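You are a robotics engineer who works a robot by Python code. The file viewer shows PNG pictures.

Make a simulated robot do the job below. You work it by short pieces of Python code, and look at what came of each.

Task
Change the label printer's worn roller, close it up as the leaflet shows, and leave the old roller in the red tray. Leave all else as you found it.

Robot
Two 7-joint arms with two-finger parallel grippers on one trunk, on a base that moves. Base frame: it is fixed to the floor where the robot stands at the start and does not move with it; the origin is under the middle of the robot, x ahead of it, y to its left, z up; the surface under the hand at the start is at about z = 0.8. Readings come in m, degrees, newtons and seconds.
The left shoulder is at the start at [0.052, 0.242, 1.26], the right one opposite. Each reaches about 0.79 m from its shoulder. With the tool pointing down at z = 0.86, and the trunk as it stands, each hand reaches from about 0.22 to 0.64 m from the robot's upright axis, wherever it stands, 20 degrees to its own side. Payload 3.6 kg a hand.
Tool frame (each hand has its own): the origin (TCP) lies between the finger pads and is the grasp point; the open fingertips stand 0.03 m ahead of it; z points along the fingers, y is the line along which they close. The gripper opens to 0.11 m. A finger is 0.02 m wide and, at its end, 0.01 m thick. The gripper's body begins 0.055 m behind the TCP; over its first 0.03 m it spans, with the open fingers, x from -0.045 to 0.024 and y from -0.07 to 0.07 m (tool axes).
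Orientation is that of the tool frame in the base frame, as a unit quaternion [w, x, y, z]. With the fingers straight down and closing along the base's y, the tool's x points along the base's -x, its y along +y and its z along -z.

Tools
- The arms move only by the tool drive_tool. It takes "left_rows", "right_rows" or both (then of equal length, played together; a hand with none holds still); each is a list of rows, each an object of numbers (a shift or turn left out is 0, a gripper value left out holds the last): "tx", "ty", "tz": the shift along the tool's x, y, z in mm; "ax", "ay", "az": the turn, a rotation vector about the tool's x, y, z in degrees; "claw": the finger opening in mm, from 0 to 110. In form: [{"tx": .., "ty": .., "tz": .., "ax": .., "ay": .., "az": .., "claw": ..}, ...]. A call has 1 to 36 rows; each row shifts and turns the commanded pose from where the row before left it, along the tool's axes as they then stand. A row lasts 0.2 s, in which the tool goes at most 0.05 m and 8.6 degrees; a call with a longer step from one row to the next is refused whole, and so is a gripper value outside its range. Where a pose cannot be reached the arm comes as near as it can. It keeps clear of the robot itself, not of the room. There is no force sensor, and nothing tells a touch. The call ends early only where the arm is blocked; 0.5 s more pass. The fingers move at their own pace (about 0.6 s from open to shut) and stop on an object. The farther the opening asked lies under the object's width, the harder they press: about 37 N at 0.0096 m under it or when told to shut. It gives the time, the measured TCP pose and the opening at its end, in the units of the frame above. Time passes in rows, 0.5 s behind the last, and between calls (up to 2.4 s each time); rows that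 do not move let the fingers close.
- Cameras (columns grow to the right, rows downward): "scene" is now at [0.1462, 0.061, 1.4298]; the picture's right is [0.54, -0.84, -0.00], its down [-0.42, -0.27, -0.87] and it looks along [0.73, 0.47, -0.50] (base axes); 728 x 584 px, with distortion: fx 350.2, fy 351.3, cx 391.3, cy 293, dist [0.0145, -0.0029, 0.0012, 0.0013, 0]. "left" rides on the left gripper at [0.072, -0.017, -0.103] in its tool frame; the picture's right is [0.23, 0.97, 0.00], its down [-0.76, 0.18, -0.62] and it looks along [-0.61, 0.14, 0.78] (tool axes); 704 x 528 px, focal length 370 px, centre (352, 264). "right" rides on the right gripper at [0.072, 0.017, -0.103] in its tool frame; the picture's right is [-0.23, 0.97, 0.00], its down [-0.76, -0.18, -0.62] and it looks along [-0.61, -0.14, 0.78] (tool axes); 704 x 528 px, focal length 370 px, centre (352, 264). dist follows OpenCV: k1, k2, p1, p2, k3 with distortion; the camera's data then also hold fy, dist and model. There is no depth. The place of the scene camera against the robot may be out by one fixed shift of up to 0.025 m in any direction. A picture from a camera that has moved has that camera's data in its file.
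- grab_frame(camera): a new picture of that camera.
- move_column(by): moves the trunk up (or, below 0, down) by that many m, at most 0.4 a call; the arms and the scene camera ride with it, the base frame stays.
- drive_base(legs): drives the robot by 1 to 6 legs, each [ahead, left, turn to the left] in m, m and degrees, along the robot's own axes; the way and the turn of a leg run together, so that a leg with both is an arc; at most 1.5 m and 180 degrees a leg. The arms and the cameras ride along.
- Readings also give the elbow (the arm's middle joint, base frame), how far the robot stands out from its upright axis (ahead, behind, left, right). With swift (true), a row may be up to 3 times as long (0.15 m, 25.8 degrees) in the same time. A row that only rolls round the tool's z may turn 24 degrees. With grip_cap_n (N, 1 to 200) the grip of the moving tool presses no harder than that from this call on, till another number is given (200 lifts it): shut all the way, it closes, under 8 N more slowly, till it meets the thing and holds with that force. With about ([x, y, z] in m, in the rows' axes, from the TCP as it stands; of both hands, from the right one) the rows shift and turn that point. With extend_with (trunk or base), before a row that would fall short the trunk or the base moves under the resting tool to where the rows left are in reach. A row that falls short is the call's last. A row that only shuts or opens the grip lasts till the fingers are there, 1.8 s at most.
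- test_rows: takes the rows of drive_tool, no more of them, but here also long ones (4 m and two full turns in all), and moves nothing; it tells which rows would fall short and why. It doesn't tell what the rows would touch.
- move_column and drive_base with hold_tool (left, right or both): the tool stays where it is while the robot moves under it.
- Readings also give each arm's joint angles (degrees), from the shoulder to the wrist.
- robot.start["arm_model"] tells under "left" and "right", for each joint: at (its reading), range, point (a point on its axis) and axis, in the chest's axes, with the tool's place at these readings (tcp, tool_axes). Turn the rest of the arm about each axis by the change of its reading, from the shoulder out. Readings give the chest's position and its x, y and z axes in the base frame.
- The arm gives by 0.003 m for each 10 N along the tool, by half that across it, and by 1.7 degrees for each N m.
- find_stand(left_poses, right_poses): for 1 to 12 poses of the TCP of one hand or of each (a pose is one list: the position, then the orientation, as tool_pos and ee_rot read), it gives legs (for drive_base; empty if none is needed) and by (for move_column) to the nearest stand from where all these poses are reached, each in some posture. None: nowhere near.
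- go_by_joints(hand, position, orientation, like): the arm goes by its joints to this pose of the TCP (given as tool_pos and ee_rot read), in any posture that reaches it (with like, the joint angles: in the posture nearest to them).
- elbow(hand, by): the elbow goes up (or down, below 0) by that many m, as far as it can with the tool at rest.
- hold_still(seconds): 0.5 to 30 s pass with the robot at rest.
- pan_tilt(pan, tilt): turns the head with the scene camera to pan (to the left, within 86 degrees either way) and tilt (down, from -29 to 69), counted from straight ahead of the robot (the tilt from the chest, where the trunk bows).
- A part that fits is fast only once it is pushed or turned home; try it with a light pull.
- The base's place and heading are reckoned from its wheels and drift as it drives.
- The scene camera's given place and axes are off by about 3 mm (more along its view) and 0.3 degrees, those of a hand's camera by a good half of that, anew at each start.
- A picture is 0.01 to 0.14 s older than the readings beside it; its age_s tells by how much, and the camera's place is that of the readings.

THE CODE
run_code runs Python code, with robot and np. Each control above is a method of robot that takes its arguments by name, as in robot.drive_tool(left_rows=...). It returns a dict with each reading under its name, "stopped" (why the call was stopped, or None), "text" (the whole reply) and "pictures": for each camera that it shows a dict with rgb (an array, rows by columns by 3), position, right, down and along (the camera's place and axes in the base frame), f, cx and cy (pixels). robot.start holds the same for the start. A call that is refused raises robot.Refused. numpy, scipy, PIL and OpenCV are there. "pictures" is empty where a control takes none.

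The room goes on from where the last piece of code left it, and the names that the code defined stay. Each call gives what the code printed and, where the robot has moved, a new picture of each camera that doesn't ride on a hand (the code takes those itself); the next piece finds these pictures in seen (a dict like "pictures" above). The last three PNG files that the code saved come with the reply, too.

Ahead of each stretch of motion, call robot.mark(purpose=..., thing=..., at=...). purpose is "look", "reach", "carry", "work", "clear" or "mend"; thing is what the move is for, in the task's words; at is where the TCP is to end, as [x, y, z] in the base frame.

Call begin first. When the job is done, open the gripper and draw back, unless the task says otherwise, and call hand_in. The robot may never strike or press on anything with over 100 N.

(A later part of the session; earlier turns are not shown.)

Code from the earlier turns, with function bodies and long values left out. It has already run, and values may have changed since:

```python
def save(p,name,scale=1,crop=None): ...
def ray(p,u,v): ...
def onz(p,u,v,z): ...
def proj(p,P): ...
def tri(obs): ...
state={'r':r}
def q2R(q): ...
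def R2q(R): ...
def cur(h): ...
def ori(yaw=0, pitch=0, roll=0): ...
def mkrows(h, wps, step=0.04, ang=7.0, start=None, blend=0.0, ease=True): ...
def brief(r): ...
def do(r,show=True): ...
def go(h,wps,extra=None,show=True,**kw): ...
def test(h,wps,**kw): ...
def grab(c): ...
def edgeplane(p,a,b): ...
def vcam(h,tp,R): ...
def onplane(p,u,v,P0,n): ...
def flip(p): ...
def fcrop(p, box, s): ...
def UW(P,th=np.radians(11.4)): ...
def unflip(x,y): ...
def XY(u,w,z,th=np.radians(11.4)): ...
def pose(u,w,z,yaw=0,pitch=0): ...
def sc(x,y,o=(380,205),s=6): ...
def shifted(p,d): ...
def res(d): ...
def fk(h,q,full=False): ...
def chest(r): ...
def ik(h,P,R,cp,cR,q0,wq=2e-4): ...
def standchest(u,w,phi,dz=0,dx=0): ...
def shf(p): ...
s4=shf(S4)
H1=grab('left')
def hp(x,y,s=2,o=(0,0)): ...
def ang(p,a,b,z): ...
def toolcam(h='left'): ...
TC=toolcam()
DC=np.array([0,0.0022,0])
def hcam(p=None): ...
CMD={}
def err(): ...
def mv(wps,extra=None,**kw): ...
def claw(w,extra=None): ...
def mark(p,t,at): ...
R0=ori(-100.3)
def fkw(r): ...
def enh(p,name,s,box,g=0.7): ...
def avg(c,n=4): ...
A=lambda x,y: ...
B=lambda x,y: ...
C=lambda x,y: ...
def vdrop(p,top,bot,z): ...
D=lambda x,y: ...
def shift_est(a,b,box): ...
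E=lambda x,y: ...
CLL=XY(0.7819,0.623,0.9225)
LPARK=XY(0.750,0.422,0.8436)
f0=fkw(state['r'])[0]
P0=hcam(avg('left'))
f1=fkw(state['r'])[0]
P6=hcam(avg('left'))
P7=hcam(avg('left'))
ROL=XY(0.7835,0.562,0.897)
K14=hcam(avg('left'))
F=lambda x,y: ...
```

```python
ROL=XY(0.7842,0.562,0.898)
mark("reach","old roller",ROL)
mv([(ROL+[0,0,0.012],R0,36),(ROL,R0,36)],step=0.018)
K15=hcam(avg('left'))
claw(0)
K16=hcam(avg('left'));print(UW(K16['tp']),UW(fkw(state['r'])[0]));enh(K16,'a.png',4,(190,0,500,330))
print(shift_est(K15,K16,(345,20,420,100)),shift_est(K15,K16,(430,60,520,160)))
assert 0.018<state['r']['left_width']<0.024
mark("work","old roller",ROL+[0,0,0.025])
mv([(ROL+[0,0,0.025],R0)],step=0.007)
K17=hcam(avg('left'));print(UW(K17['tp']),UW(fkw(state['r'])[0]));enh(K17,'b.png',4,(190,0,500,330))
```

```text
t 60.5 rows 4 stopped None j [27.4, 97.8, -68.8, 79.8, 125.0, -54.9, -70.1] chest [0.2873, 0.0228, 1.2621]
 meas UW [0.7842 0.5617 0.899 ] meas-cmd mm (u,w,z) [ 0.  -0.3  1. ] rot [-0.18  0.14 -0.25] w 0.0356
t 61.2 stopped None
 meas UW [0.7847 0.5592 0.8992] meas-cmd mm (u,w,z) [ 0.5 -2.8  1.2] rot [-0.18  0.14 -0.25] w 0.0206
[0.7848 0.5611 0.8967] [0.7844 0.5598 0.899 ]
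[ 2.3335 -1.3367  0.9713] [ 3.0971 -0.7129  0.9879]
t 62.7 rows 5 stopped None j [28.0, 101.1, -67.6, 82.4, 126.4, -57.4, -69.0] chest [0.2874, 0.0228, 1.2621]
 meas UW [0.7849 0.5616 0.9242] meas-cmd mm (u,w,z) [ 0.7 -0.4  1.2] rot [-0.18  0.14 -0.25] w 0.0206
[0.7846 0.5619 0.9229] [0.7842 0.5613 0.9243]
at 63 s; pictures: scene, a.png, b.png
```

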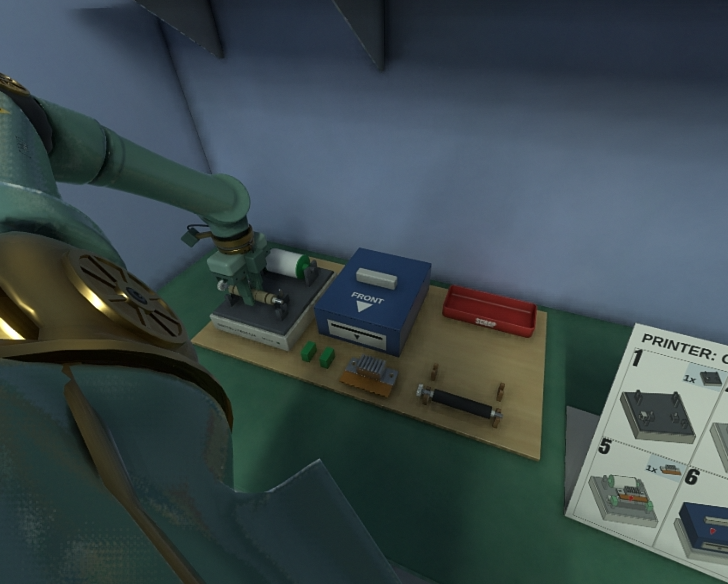

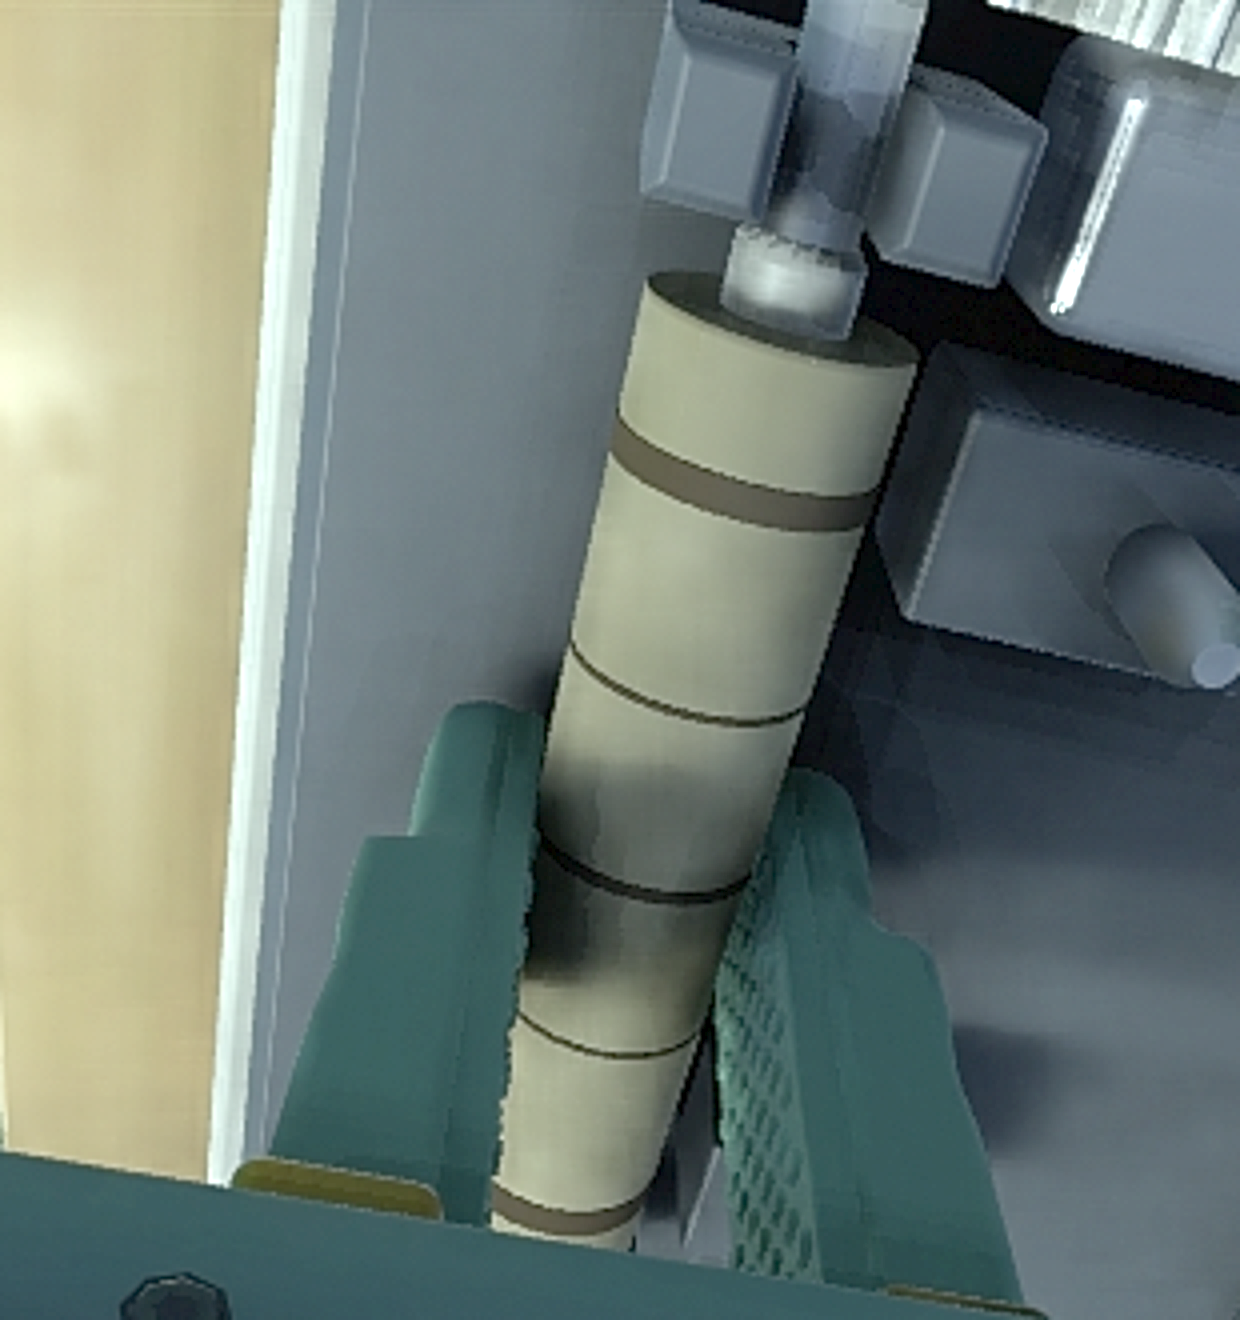

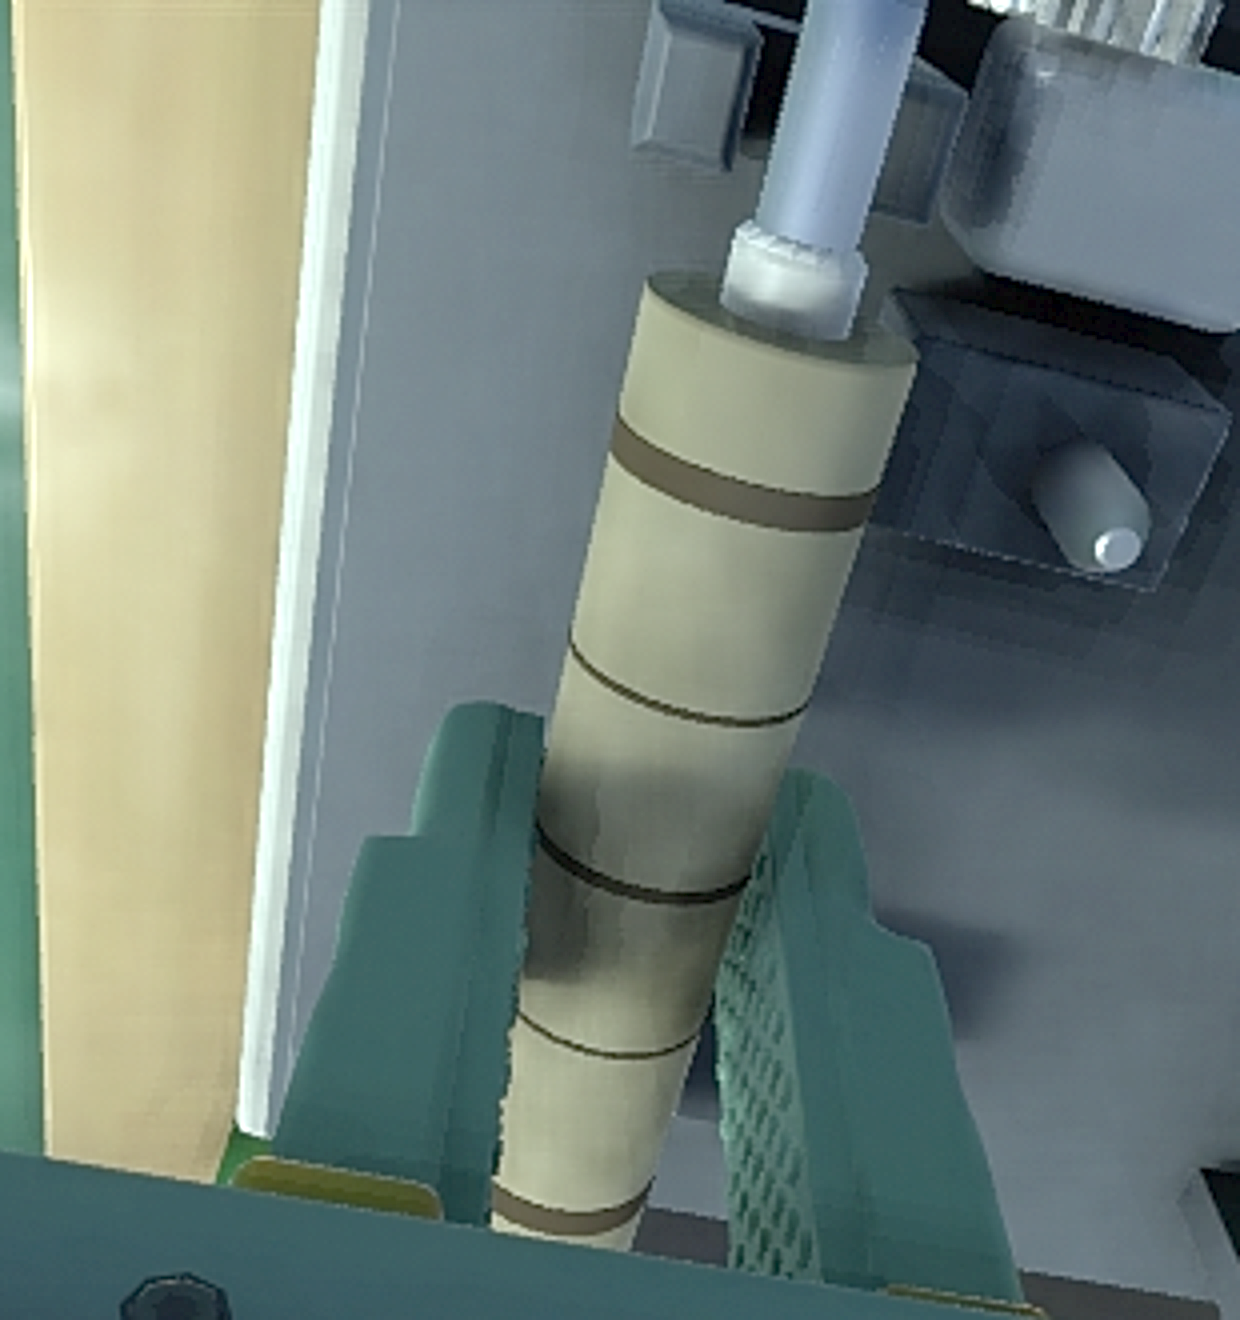

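```python
h1=hcam(H1);sN=shf(avg('scene'))
T=lambda x,y:(s4,*sc(x,y,(400,275),7))
X,e=tri([T(362,72),(h1,*hp(1084,510))]);print('BL rim',UW(X),e)
for z in(.83,.835,.84): print(z,[UW(onz(*T(x,y),z)) for x,y in[(303,225),(362,72),(955,208),(942,378)]])
print('bottom',[UW(onz(*T(x,y),.8055)) for x,y in[(303,288),(905,438)]],'floor back',[UW(onz(*T(x,y),.809)) for x,y in[(362,135),(912,265)]])
print('wall',[UW(onz(h1,*hp(x,y),.80)) for x,y in[(1406,98),(1035,618)]],UW(onz(*T(1100,245),.80)))
TCc={**TC,'position':TC['position']+DC}
for x,y in[(594,346),(545,340),(522,405),(490,405),(460,478),(425,562)]: print(onplane(TCc,*hp(x,y),np.array([0.0065,0,0]),np.array([1.,0,0])))
# new roller
N=lambda x,y:(h1,*sc(x,y,(260,190),6))
for n,o in dict(gear=[T(128,808),N(263,150)],rubL=[T(237,840),N(247,272)],postL2=[T(228,740),N(470,185)],postR2=[T(680,880),N(380,613)]).items():
    X,e=tri(o);print(n,UW(X),e)
cp,cR=chest(state['r'])
for lean in(10,15,20,25):
    q,e,a=ik('left',XY(1.015,.10,.845),ori(-100.3,0,lean),cp,cR,np.array([60,40,-60,50,100,-90,-30.]));print(lean,ori(-100.3,0,lean).apply([0,0,1]),np.round(q),round(e,1),round(a,1))
```

```text
BL rim [1.0374 0.1969 0.8384] [array([ 0.3, -0.4]), array([-0.7, -0.8])]
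0.83 [array([0.9634, 0.1983, 0.83  ]), array([1.0455, 0.1986, 0.83  ]), array([ 1.0484, -0.    ,  0.83  ]), array([ 0.9686, -0.0017,  0.83  ])]
0.835 [array([0.9582, 0.1974, 0.835 ]), array([1.0396, 0.1978, 0.835 ]), array([1.0425, 0.0009, 0.835 ]), array([ 0.9634, -0.0008,  0.835 ])]
0.84 [array([0.9531, 0.1966, 0.84  ]), array([1.0337, 0.1969, 0.84  ]), array([1.0366, 0.0018, 0.84  ]), array([0.9582, 0.0001, 0.84  ])]
bottom [array([0.9595, 0.1948, 0.8055]), array([0.9638, 0.0026, 0.8055])] floor back [array([1.0368, 0.1941, 0.809 ]), array([1.0396, 0.0075, 0.809 ])]
wall [array([1.0892, 0.4296, 0.8   ]), array([1.0874, 0.0692, 0.8   ])] [ 1.0827 -0.0527  0.8   ]
[ 0.0065 -0.0226  0.029 ]
[ 0.0065 -0.0317  0.0271]
[ 0.0065 -0.0312  0.0022]
[ 0.0065 -0.0359  0.0003]
[ 0.0065 -0.0355 -0.0202]
[ 0.0065 -0.0351 -0.0378]
gear [0.7404 0.1843 0.8258] [array([ 1.3, -1. ]), array([-1.5, -2.1])]
rubL [0.7412 0.155  0.8262] [array([ 1.2, -1. ]), array([-1.3, -1.8])]
postL2 [0.7849 0.1691 0.8019] [array([ 0.6, -0.5]), array([-0.6, -0.9])]
postR2 [0.7864 0.044  0.8027] [array([ 0.7, -0.7]), array([-0.7, -1. ])]
10 [ 0.1708 -0.031  -0.9848] [ 71.  16. -69.  11.  84. -65. -45.] 23.8 5.2
15 [ 0.2546 -0.0463 -0.9659] [ 71.  15. -71.  11.  82. -61. -44.] 16.3 3.4
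20 [ 0.3365 -0.0612 -0.9397] [ 70.  15. -74.  11.  80. -57. -43.] 9.0 1.8
25 [ 0.4158 -0.0756 -0.9063] [ 70.  14. -77.  11.  77. -53. -41.] 1.8 0.3
at 63 s; pictures: none, as the robot has not moved
```

```python
def tst(wps,**kw):
    rows=mkrows('left',wps,start=CMD['left'],**kw);r=robot.test_rows(left_rows=rows);print(len(rows),r['text'])
def traypath(lean,h=0.826):
    Rl=ori(-100.3,0,lean);ax=XY(1.002,0.0985,h);tp=ax-Rl.apply([0,0,0.019])
    return [(ROL+[0,0,0.06],R0),(XY(0.77,0.40,0.99),R0),(XY(0.80,0.20,0.97),ori(-100.3,0,lean*0.4)),(tp+XY(-0.05,0,0.075),Rl),(tp+XY(-0.008,0,0.035),Rl),(tp,Rl)]
for lean in(5,12,18,24): tst(traypath(lean),blend=0.6)
```

```text
19 left hand would fall short: row 17, 18, 19 (row 17: the arm is stretched; short by 0.003 m and 0.0 degrees; the last pose is in reach with the trunk moved by -0.15 m; with extend_with the robot looks for a place from which the rows are in reach)
19 left hand would fall short: row 18, 19 (row 18: the arm is stretched; short by 0.011 m and 0.0 degrees; the last pose is in reach with the trunk moved by -0.15 m; with extend_with the robot looks for a place from which the rows are in reach)
19 left hand would fall short: row 19 (row 19: the arm is stretched; short by 0.003 m and 0.0 degrees; the last pose is in reach with the trunk moved by -0.1 m; with extend_with the robot looks for a place from which the rows are in reach)
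19 every row is in reach
at 63 s; pictures: scene
```

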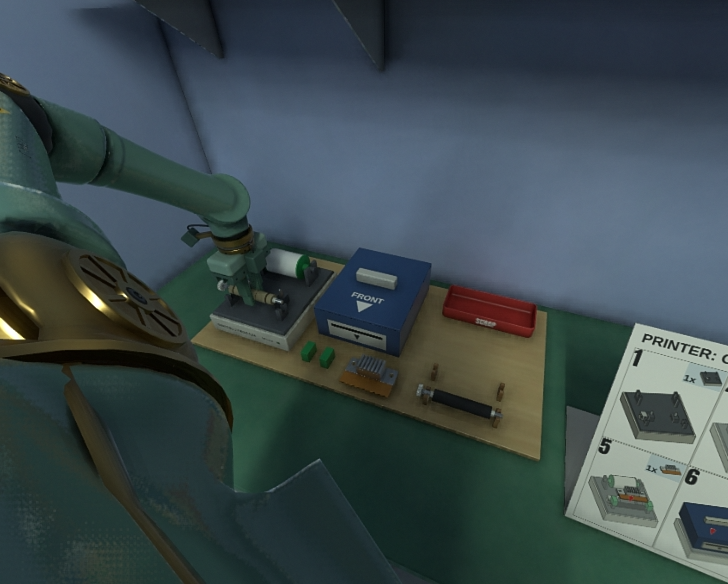

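```python
tpth=traypath(23.5,0.830)
mark("carry","old roller",tpth[-1][0])
mv(tpth[:-1],blend=0.6)
Q1=hcam(avg('left'));enh(Q1,'a.png',2,(0,0,704,350))
enh(avg('scene'),'b.png',6,(400,230,570,370))
```

```text
t 67.3 rows 18 stopped None j [58.4, 26.4, -47.9, 49.1, 57.3, -80.4, -20.7] chest [0.2857, 0.0217, 1.2618]
 meas UW [0.9859 0.0965 0.884 ] meas-cmd mm (u,w,z) [-0.5 -1.9  1.6] rot [-0.13  0.31  0.01] w 0.0206
at 67 s; pictures: scene, a.png, b.png
```

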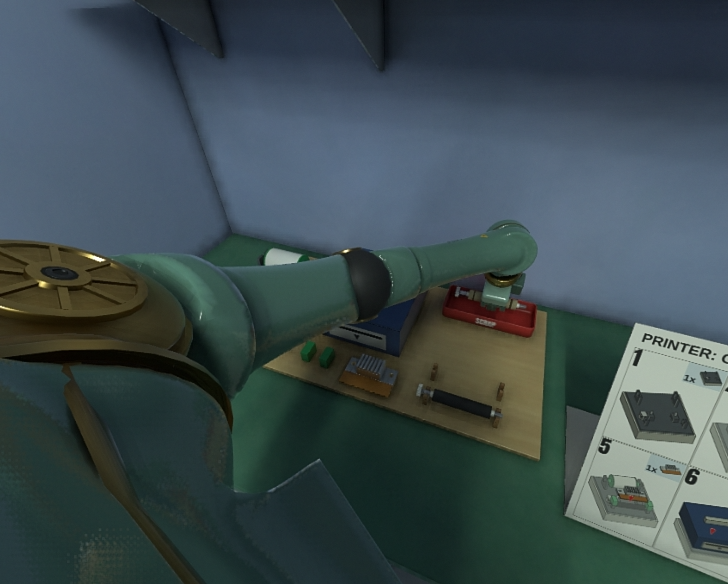

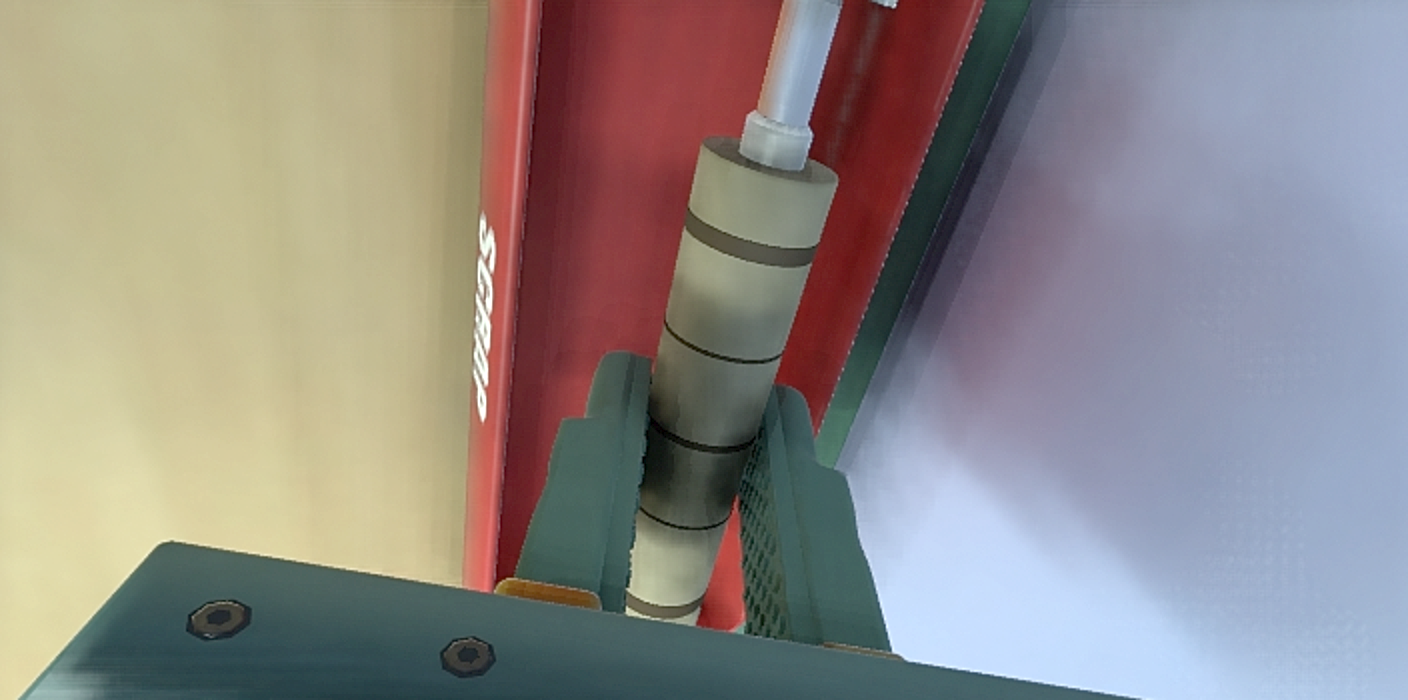

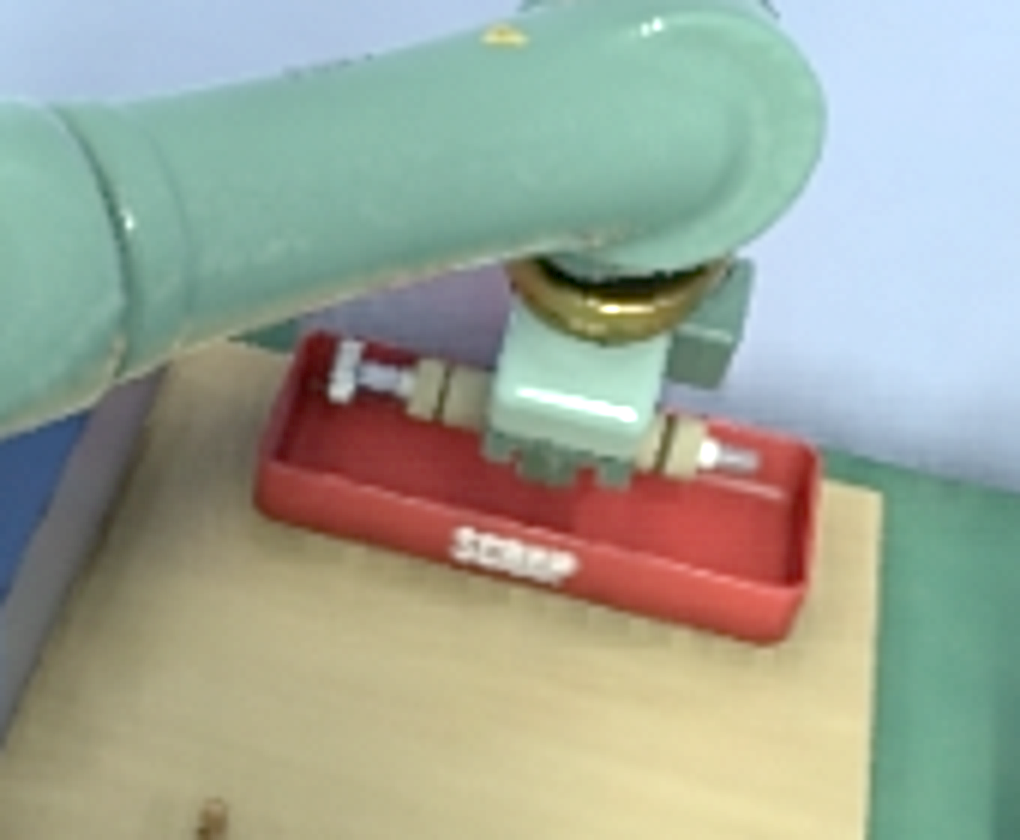

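```python
fr=[UW(onz(Q1,*hp(x,y),.836)) for x,y in[(541,3),(500,570)]];bk=[UW(onz(Q1,*hp(x,y),.836)) for x,y in[(983,3),(815,438)]];print(fr,bk)
TR,Rl=tpth[-1]
assert max(f[0] for f in fr)<0.969
TR=TR-[0,0,0.001]
mark("carry","old roller",TR)
mv([(TR,Rl)],step=0.012)
claw(29)
Q2=hcam(avg('left'));enh(Q2,'a.png',2,(0,0,704,350))
enh(avg('scene'),'b.png',6,(400,230,570,370))
```

```text
[array([0.963 , 0.1566, 0.836 ]), array([0.9658, 0.0378, 0.836 ])] [array([1.0449, 0.1737, 0.836 ]), array([1.0459, 0.076 , 0.836 ])]
t 68.7 rows 5 stopped None j [60.3, 21.2, -49.1, 34.7, 54.3, -69.5, -28.7] chest [0.2847, 0.0232, 1.2624]
 meas UW [0.9923 0.097  0.849 ] meas-cmd mm (u,w,z) [-2.1 -1.3  2.6] rot [ 0.06  0.33 -0.12] w 0.0206
t 69.2 stopped None
 meas UW [0.9935 0.0957 0.8511] meas-cmd mm (u,w,z) [-0.9 -2.7  4.7] rot [-0.2   0.22 -0.01] w 0.0285
at 69 s; pictures: scene, a.png, b.png
```

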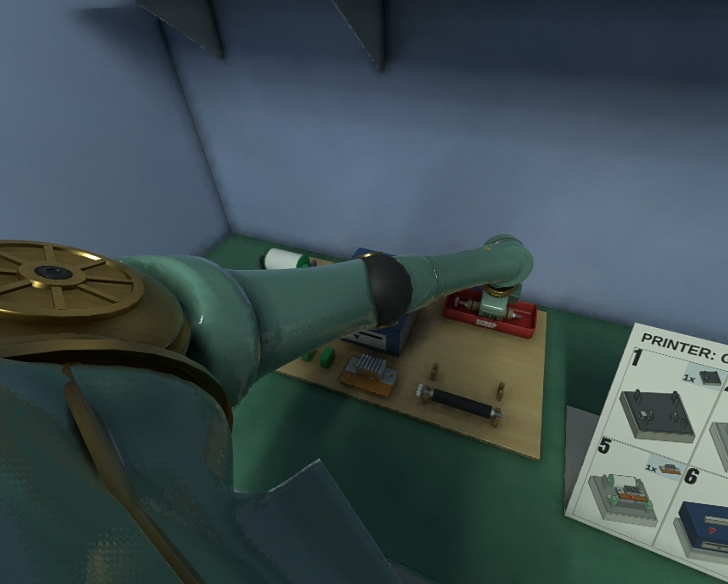

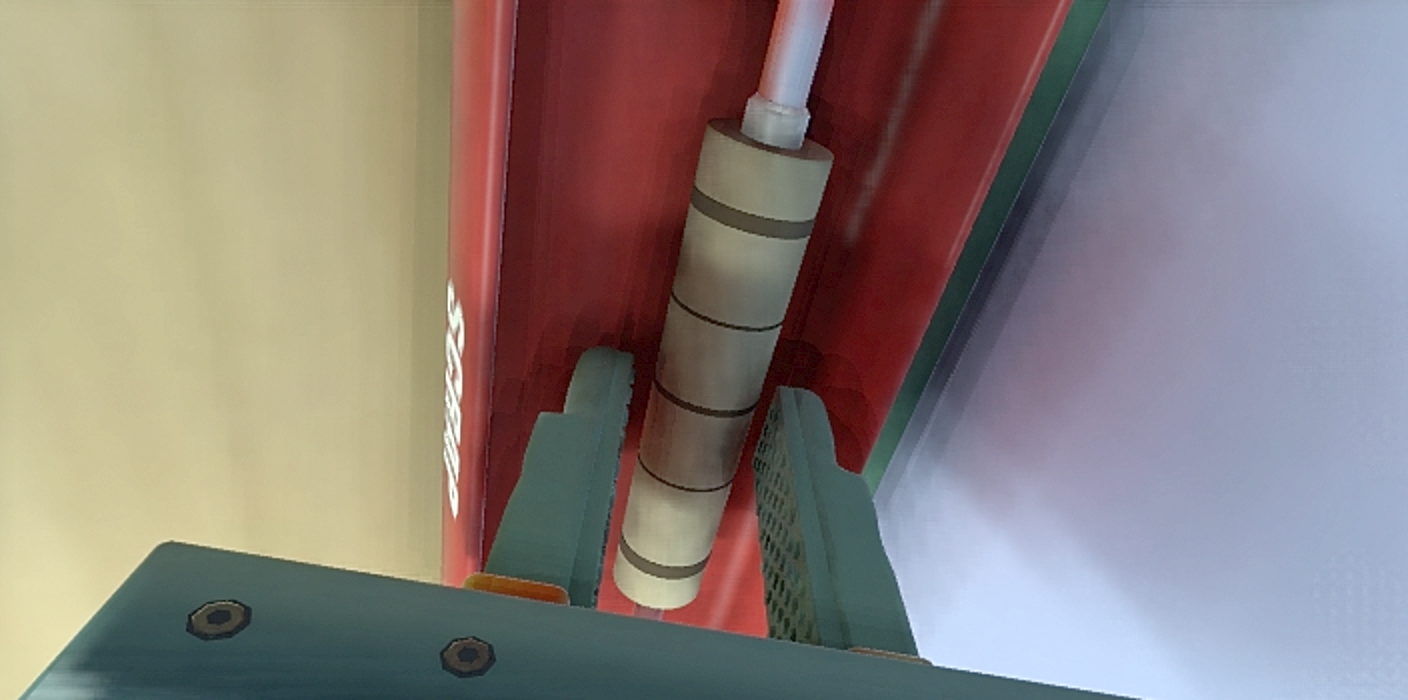

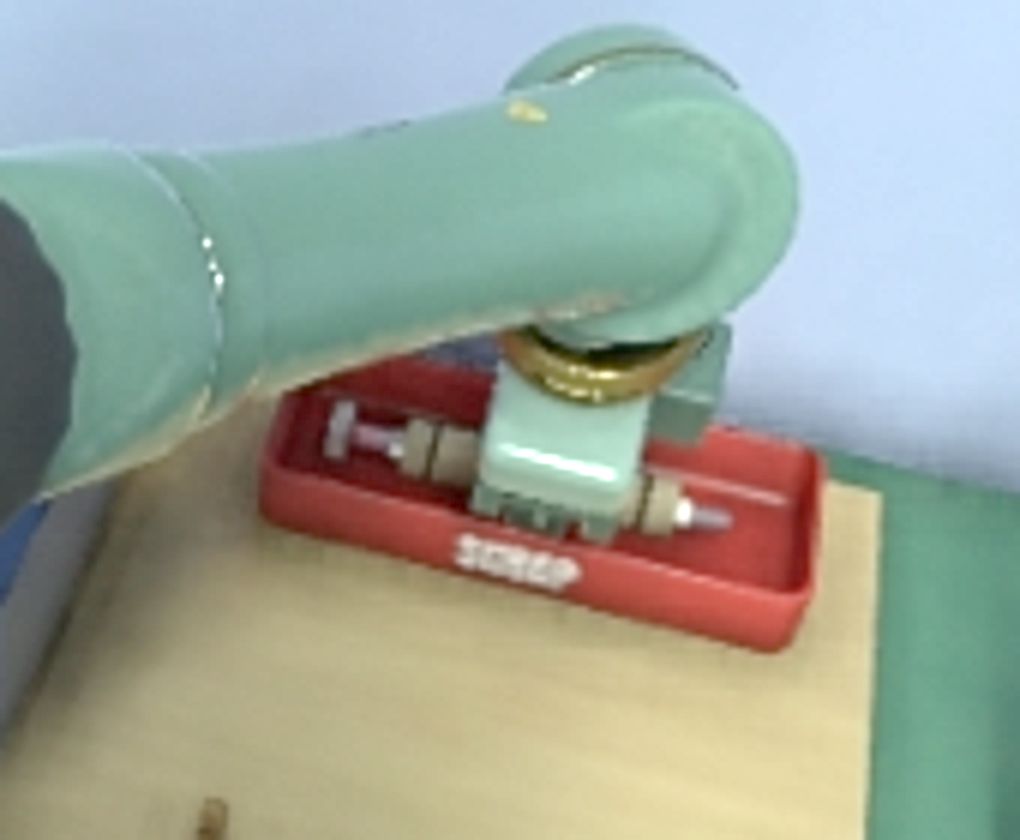

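```python
NEW=XY(0.7415,0.109,0.846)
mark("clear","old roller",TR+XY(-0.008,0,0.05))
rows_a=[(TR+XY(-0.003,0,0.02),Rl),(TR+XY(-0.012,0,0.055),Rl,29),(XY(0.86,0.105,0.94),ori(-100.3,0,10),45),(NEW+[0,0,0.065],R0,45),(NEW+[0,0,0.045],R0,45)]
mv(rows_a[:2],step=0.03)
mark("reach","new roller",NEW)
mv(rows_a[2:],blend=0.6)
K18=hcam(avg('left'));print(UW(K18['tp']),UW(fkw(state['r'])[0]));enh(K18,'a.png',4,(190,0,500,330))
```

```text
t 70.7 rows 2 stopped None j [57.6, 28.2, -46.1, 55.2, 58.5, -85.8, -17.5] chest [0.2876, 0.0234, 1.2615]
 meas UW [0.9801 0.0951 0.903 ] meas-cmd mm (u,w,z) [-2.3 -3.2  1.6] rot [-0.09  0.14 -0.08] w 0.0285
t 72.7 rows 8 stopped None j [38.7, 42.7, -48.5, 104.6, 92.1, -117.7, 24.6] chest [0.2866, 0.023, 1.2645]
 meas UW [0.7392 0.1079 0.8915] meas-cmd mm (u,w,z) [-2.3 -1.1  0.5] rot [-0.07 -0.09 -0.16] w 0.0446
[0.7417 0.1082 0.8908] [0.7398 0.1072 0.8923]
at 73 s; pictures: scene, a.png
```

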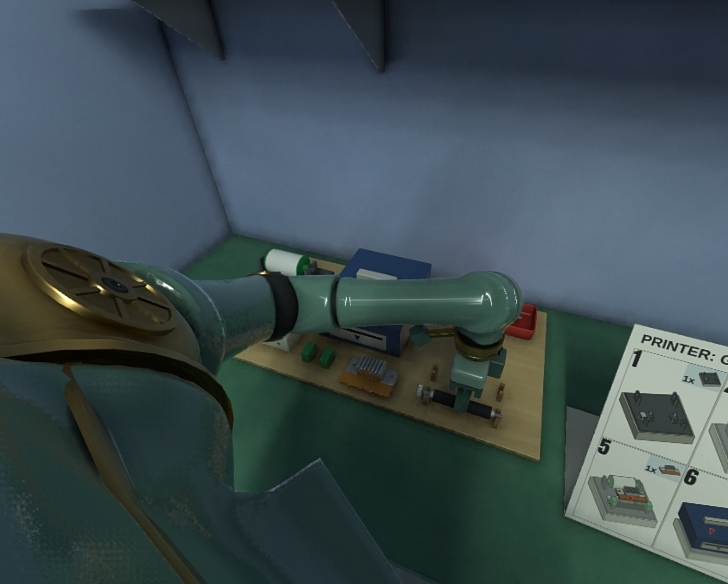

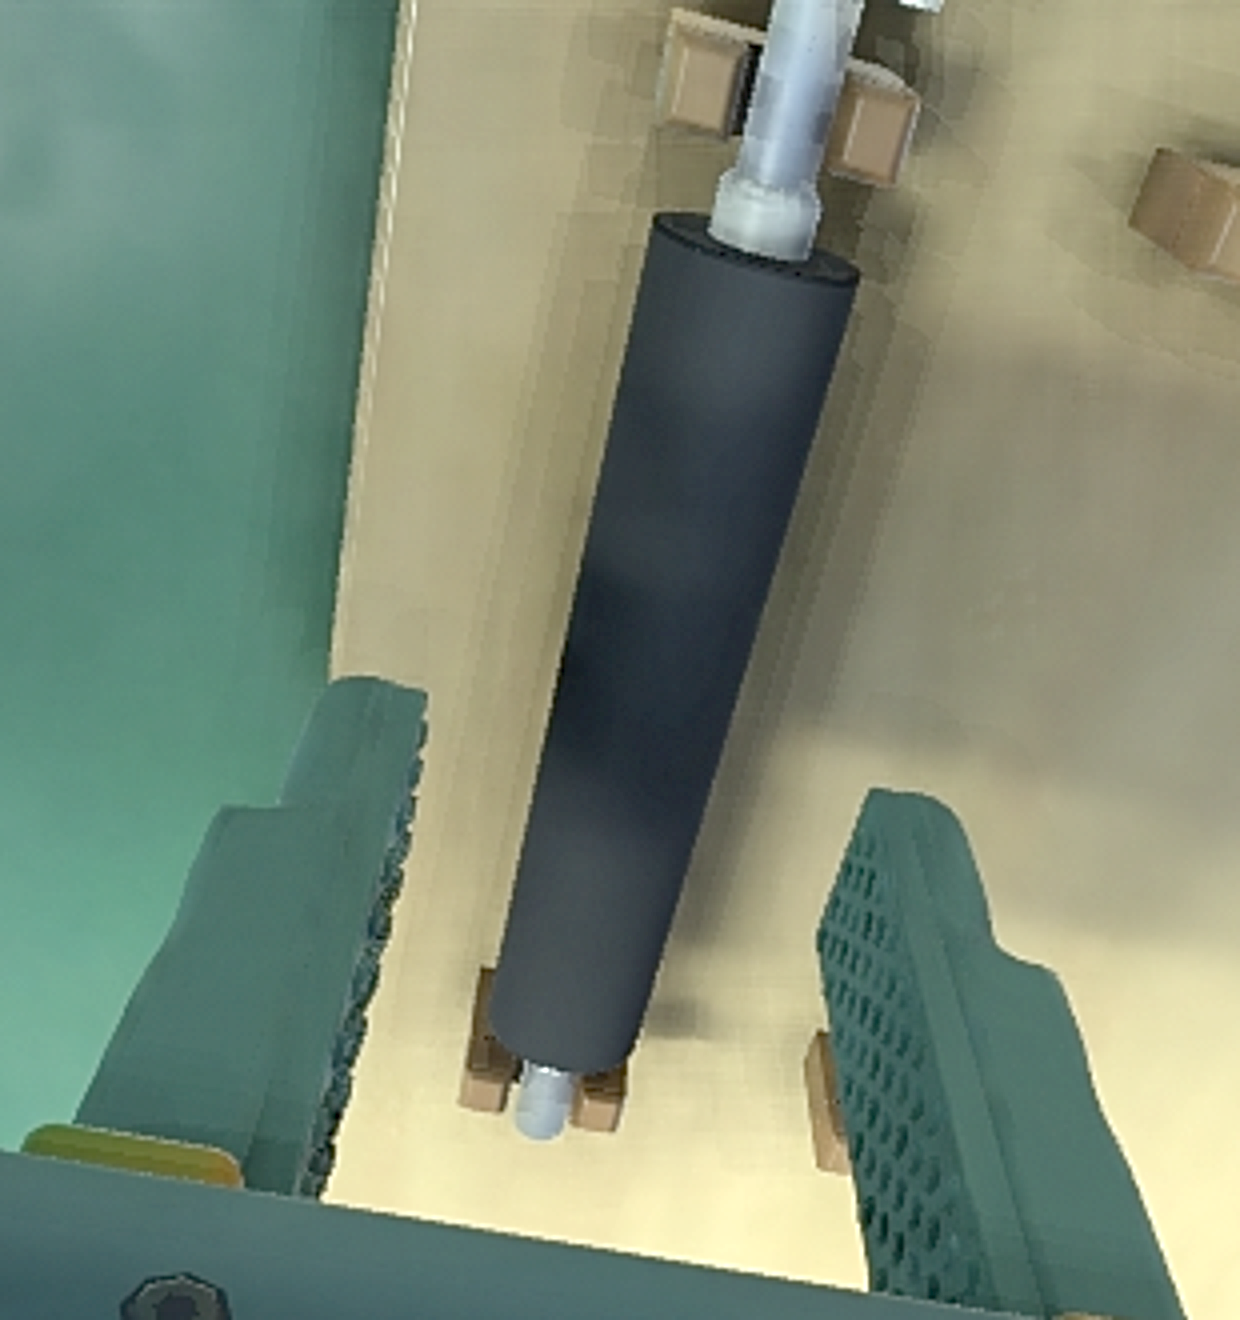

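```python
def tool_pts(p,pts,z): return np.array([onz(TCc,*sc(x,y,(190,0),4),z) for x,y in pts])
old=[(647,192),(855,246),(486,990),(635,1025)];new=[(654,218),(859,273),(491,1012),(634,1045)]
for n,pts in(('old',old),('new',new)):
    P=tool_pts(None,pts,0.064);print(n,P,'len',P[:2,0].mean()-P[2:,0].mean(),'dia',P[1,1]-P[0,1],P[3,1]-P[2,1],'centre',P.mean(0))
G=lambda x,y:(K18,*sc(x,y,(190,0),4))
for n,o in dict(l=[G(654,218),N(195,262)],r=[G(859,273),N(299,272)],post=[G(1160,150),N(470,185)]).items():
    X,e=tri(o);print(n,UW(X),e,K18['tR'].inv().apply(X-K18['tp']))
```

```text
old [[ 0.0474 -0.0105  0.064 ]
 [ 0.0476  0.0111  0.064 ]
 [-0.0531 -0.0104  0.064 ]
 [-0.0544  0.0114  0.064 ]] len 0.10125095364982131 dia 0.021642730602954387 0.021776923272873887 centre [-0.0031  0.0004  0.064 ]
new [[ 0.0454 -0.0093  0.064 ]
 [ 0.0453  0.0123  0.064 ]
 [-0.0568 -0.0091  0.064 ]
 [-0.0579  0.0121  0.064 ]] len 0.10271010394830875 dia 0.021608700149524186 0.021128770067557957 centre [-0.006   0.0015  0.064 ]
l [0.7322 0.1532 0.8268] [array([0.7, 0.3]), array([-0.2, -0.1])] [ 0.0453 -0.009   0.0638]
r [0.7538 0.1532 0.8239] [array([-0.4, -0.3]), array([0.2, 0.1])] [0.045  0.0126 0.0668]
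post [0.7856 0.1699 0.805 ] [array([0.3, 0.2]), array([-0.1, -0.1])] [0.0612 0.0446 0.0858]
at 73 s; pictures: none, as the robot has not moved
```

```python
NEW=XY(0.7426,0.1063,0.8455)
mark("reach","new roller",NEW)
mv([(NEW+[0,0,0.012],R0,36),(NEW,R0,36)],step=0.018)
K19=hcam(avg('left'))
claw(0)
K20=hcam(avg('left'));print(UW(K20['tp']),UW(fkw(state['r'])[0]));enh(K20,'a.png',4,(190,0,500,330))
assert 0.018<state['r']['left_width']<0.024
```

```text
t 73.9 rows 4 stopped None j [35.1, 39.6, -48.7, 98.3, 83.7, -110.6, 17.5] chest [0.2865, 0.023, 1.2646]
 meas UW [0.7404 0.1045 0.8462] meas-cmd mm (u,w,z) [-2.2 -1.8  0.7] rot [-0.11  0.23 -0.09] w 0.0357
t 74.6 stopped None
 meas UW [0.7405 0.1048 0.8463] meas-cmd mm (u,w,z) [-2.1 -1.5  0.8] rot [-0.11  0.23 -0.09] w 0.0206
[0.7414 0.1056 0.8448] [0.7401 0.105  0.8474]
at 75 s; pictures: scene, a.png
```

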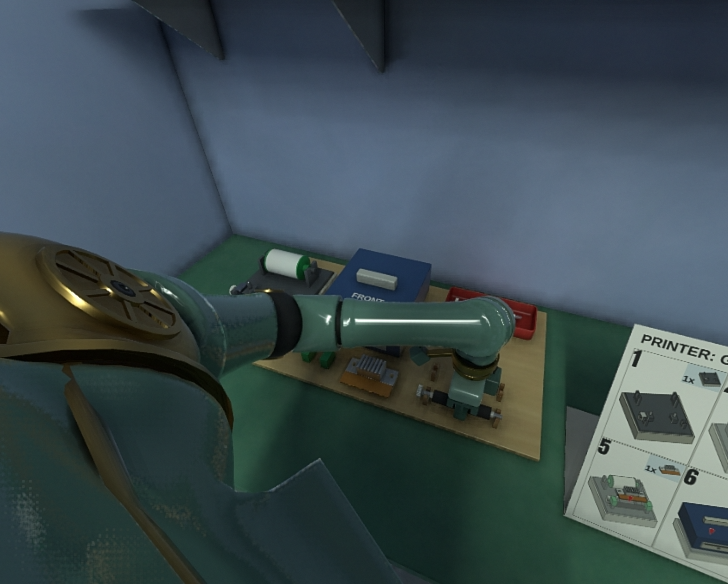

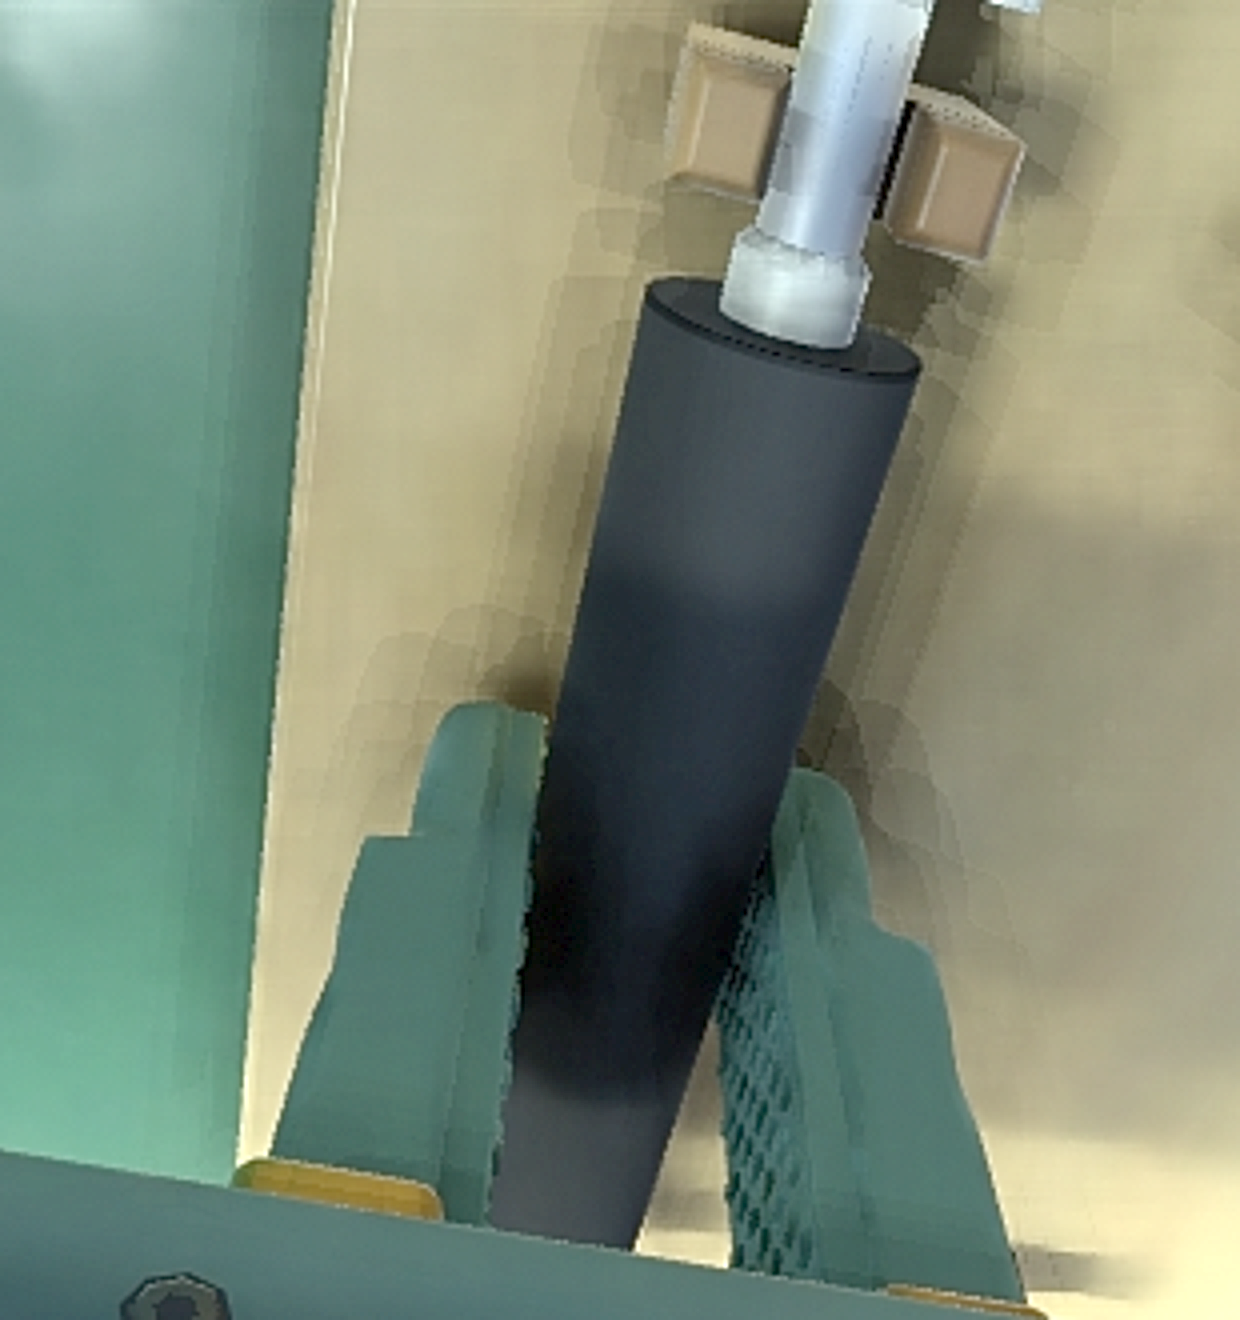

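```python
mark("carry","new roller",ROL)
mv([(NEW+[0,0,0.02],R0)],step=0.012,ease=False,extra=None) if False else None
mv([(NEW+[0,0,0.06],R0),(XY(0.75,0.20,0.96),R0),(XY(0.775,0.50,0.975),R0),(ROL+[0,0,0.065],R0),(ROL+[0,0,0.025],R0)],blend=0.5,step=0.035)
K21=hcam(avg('left'));print(UW(K21['tp']),UW(fkw(state['r'])[0]));enh(K21,'a.png',4,(190,0,500,330))
for b in[(345,15,382,50),(440,30,500,90),(440,105,490,150),(240,200,290,290),(560,40,690,150)]: print(b,shift_est(K17,K21,b))
```

```text
t 78.7 rows 18 stopped None j [20.7, 101.5, -62.6, 82.3, 127.6, -55.1, -70.2] chest [0.2864, 0.0231, 1.2636]
 meas UW [0.7841 0.5618 0.9217] meas-cmd mm (u,w,z) [-0.1 -0.2 -1.3] rot [-0.18  0.14 -0.09] w 0.0206
[0.7853 0.5637 0.9202] [0.7833 0.562  0.9234]
(345, 15, 382, 50) [0.9631 3.5751 0.8893]
(440, 30, 500, 90) [1.7559 3.0224 0.9954]
(440, 105, 490, 150) [1.5179 2.8836 0.9414]
(240, 200, 290, 290) [-0.0061  2.151   0.9879]
(560, 40, 690, 150) [0.8491 3.1152 0.9814]
at 79 s; pictures: scene, a.png
```

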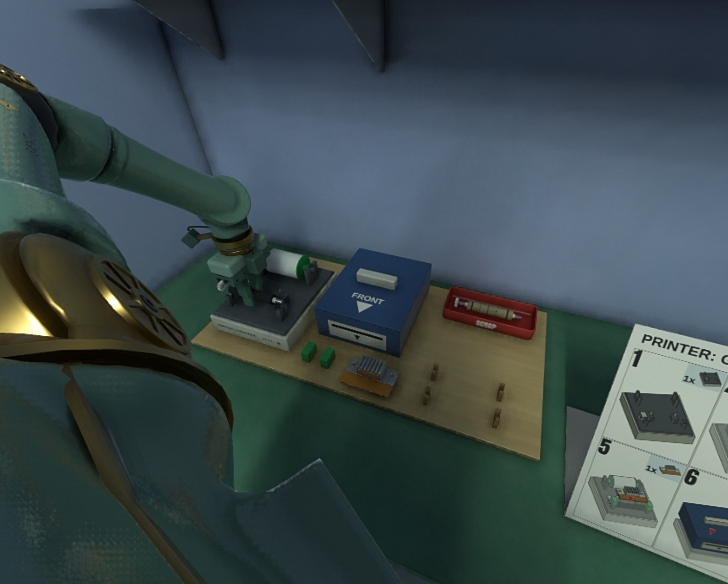

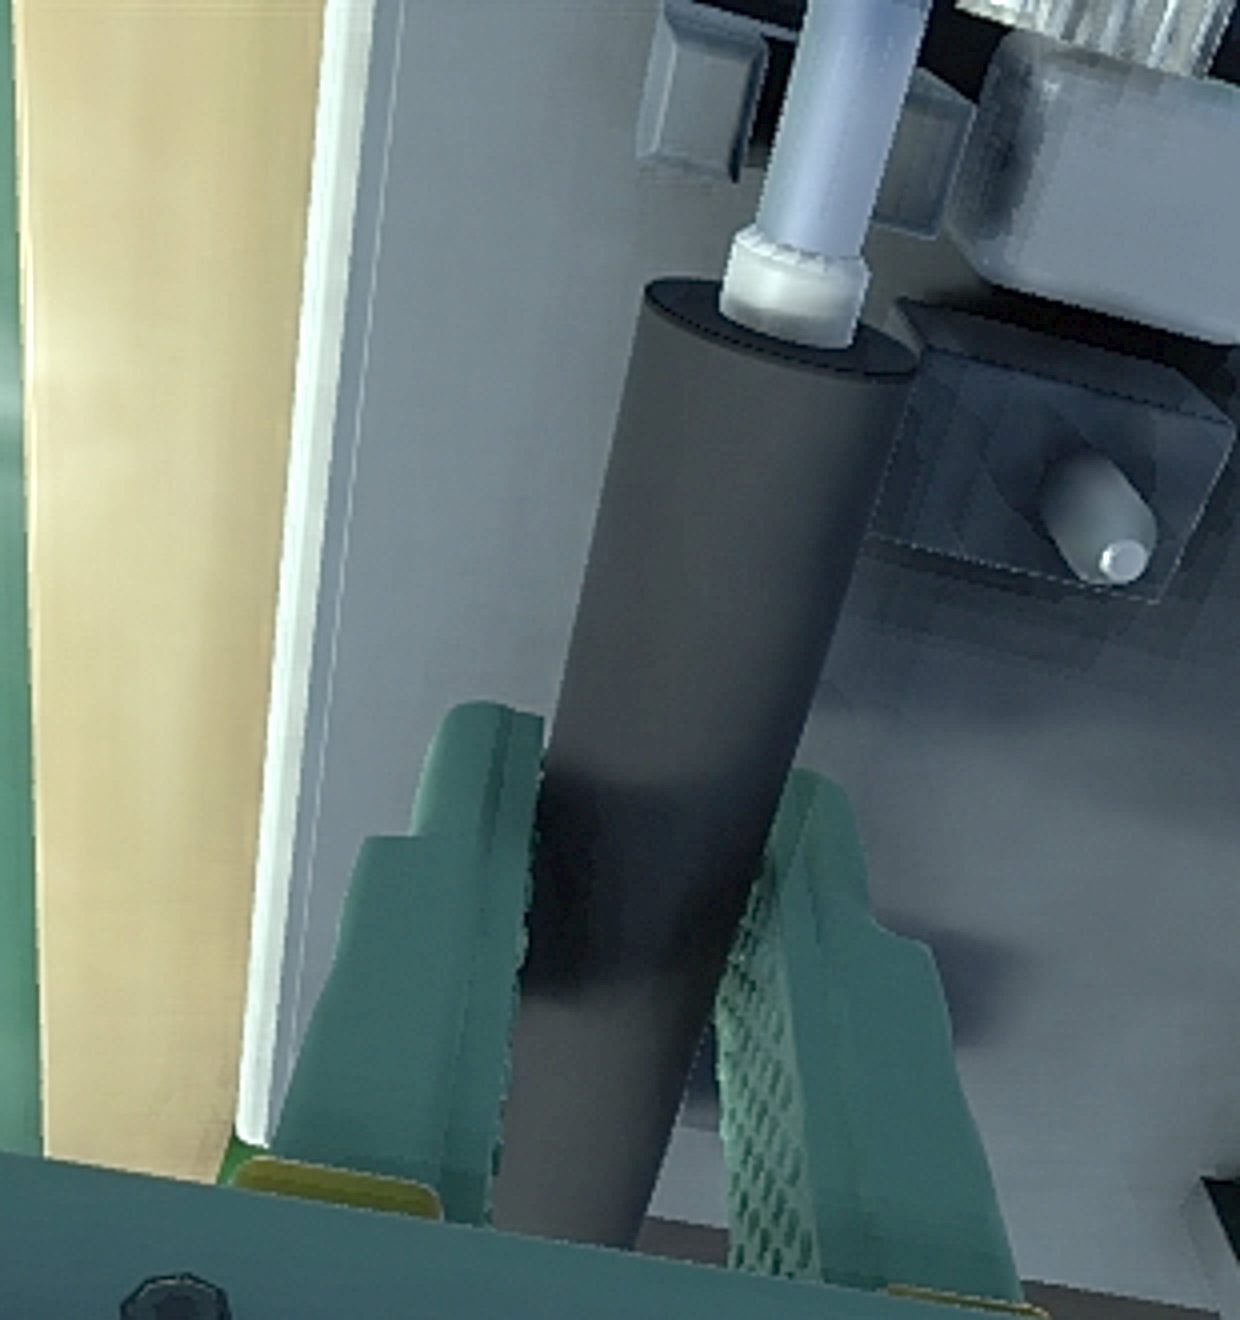

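```python
mark("carry","new roller",ROL-[0,0,0.0015])
mv([(ROL-[0,0,0.0015],R0)],step=0.005)
K22=hcam(avg('left'));print(UW(K22['tp']),UW(fkw(state['r'])[0]));enh(K22,'a.png',4,(190,0,500,330))
for b in[(345,10,385,60),(405,15,455,75),(440,105,510,175),(230,200,280,290),(560,40,690,150)]: print(b,shift_est(K16,K22,b))
```

```text
t 80.6 rows 7 stopped None j [20.0, 97.7, -63.1, 79.5, 125.7, -53.2, -70.7] chest [0.2865, 0.0231, 1.2636]
 meas UW [0.7848 0.561  0.8964] meas-cmd mm (u,w,z) [ 0.6 -1.  -0.1] rot [-0.11  0.23 -0.09] w 0.0206
[0.7856 0.5618 0.8953] [0.7836 0.561  0.8968]
(345, 10, 385, 60) [-0.2419  2.6533  0.9451]
(405, 15, 455, 75) [0.454  3.6464 0.9476]
(440, 105, 510, 175) [1.0604 4.3853 0.9463]
(230, 200, 280, 290) [-1.0066 -1.781   0.9902]
(560, 40, 690, 150) [2.1057 3.9027 0.9895]
at 81 s; pictures: scene, a.png
```

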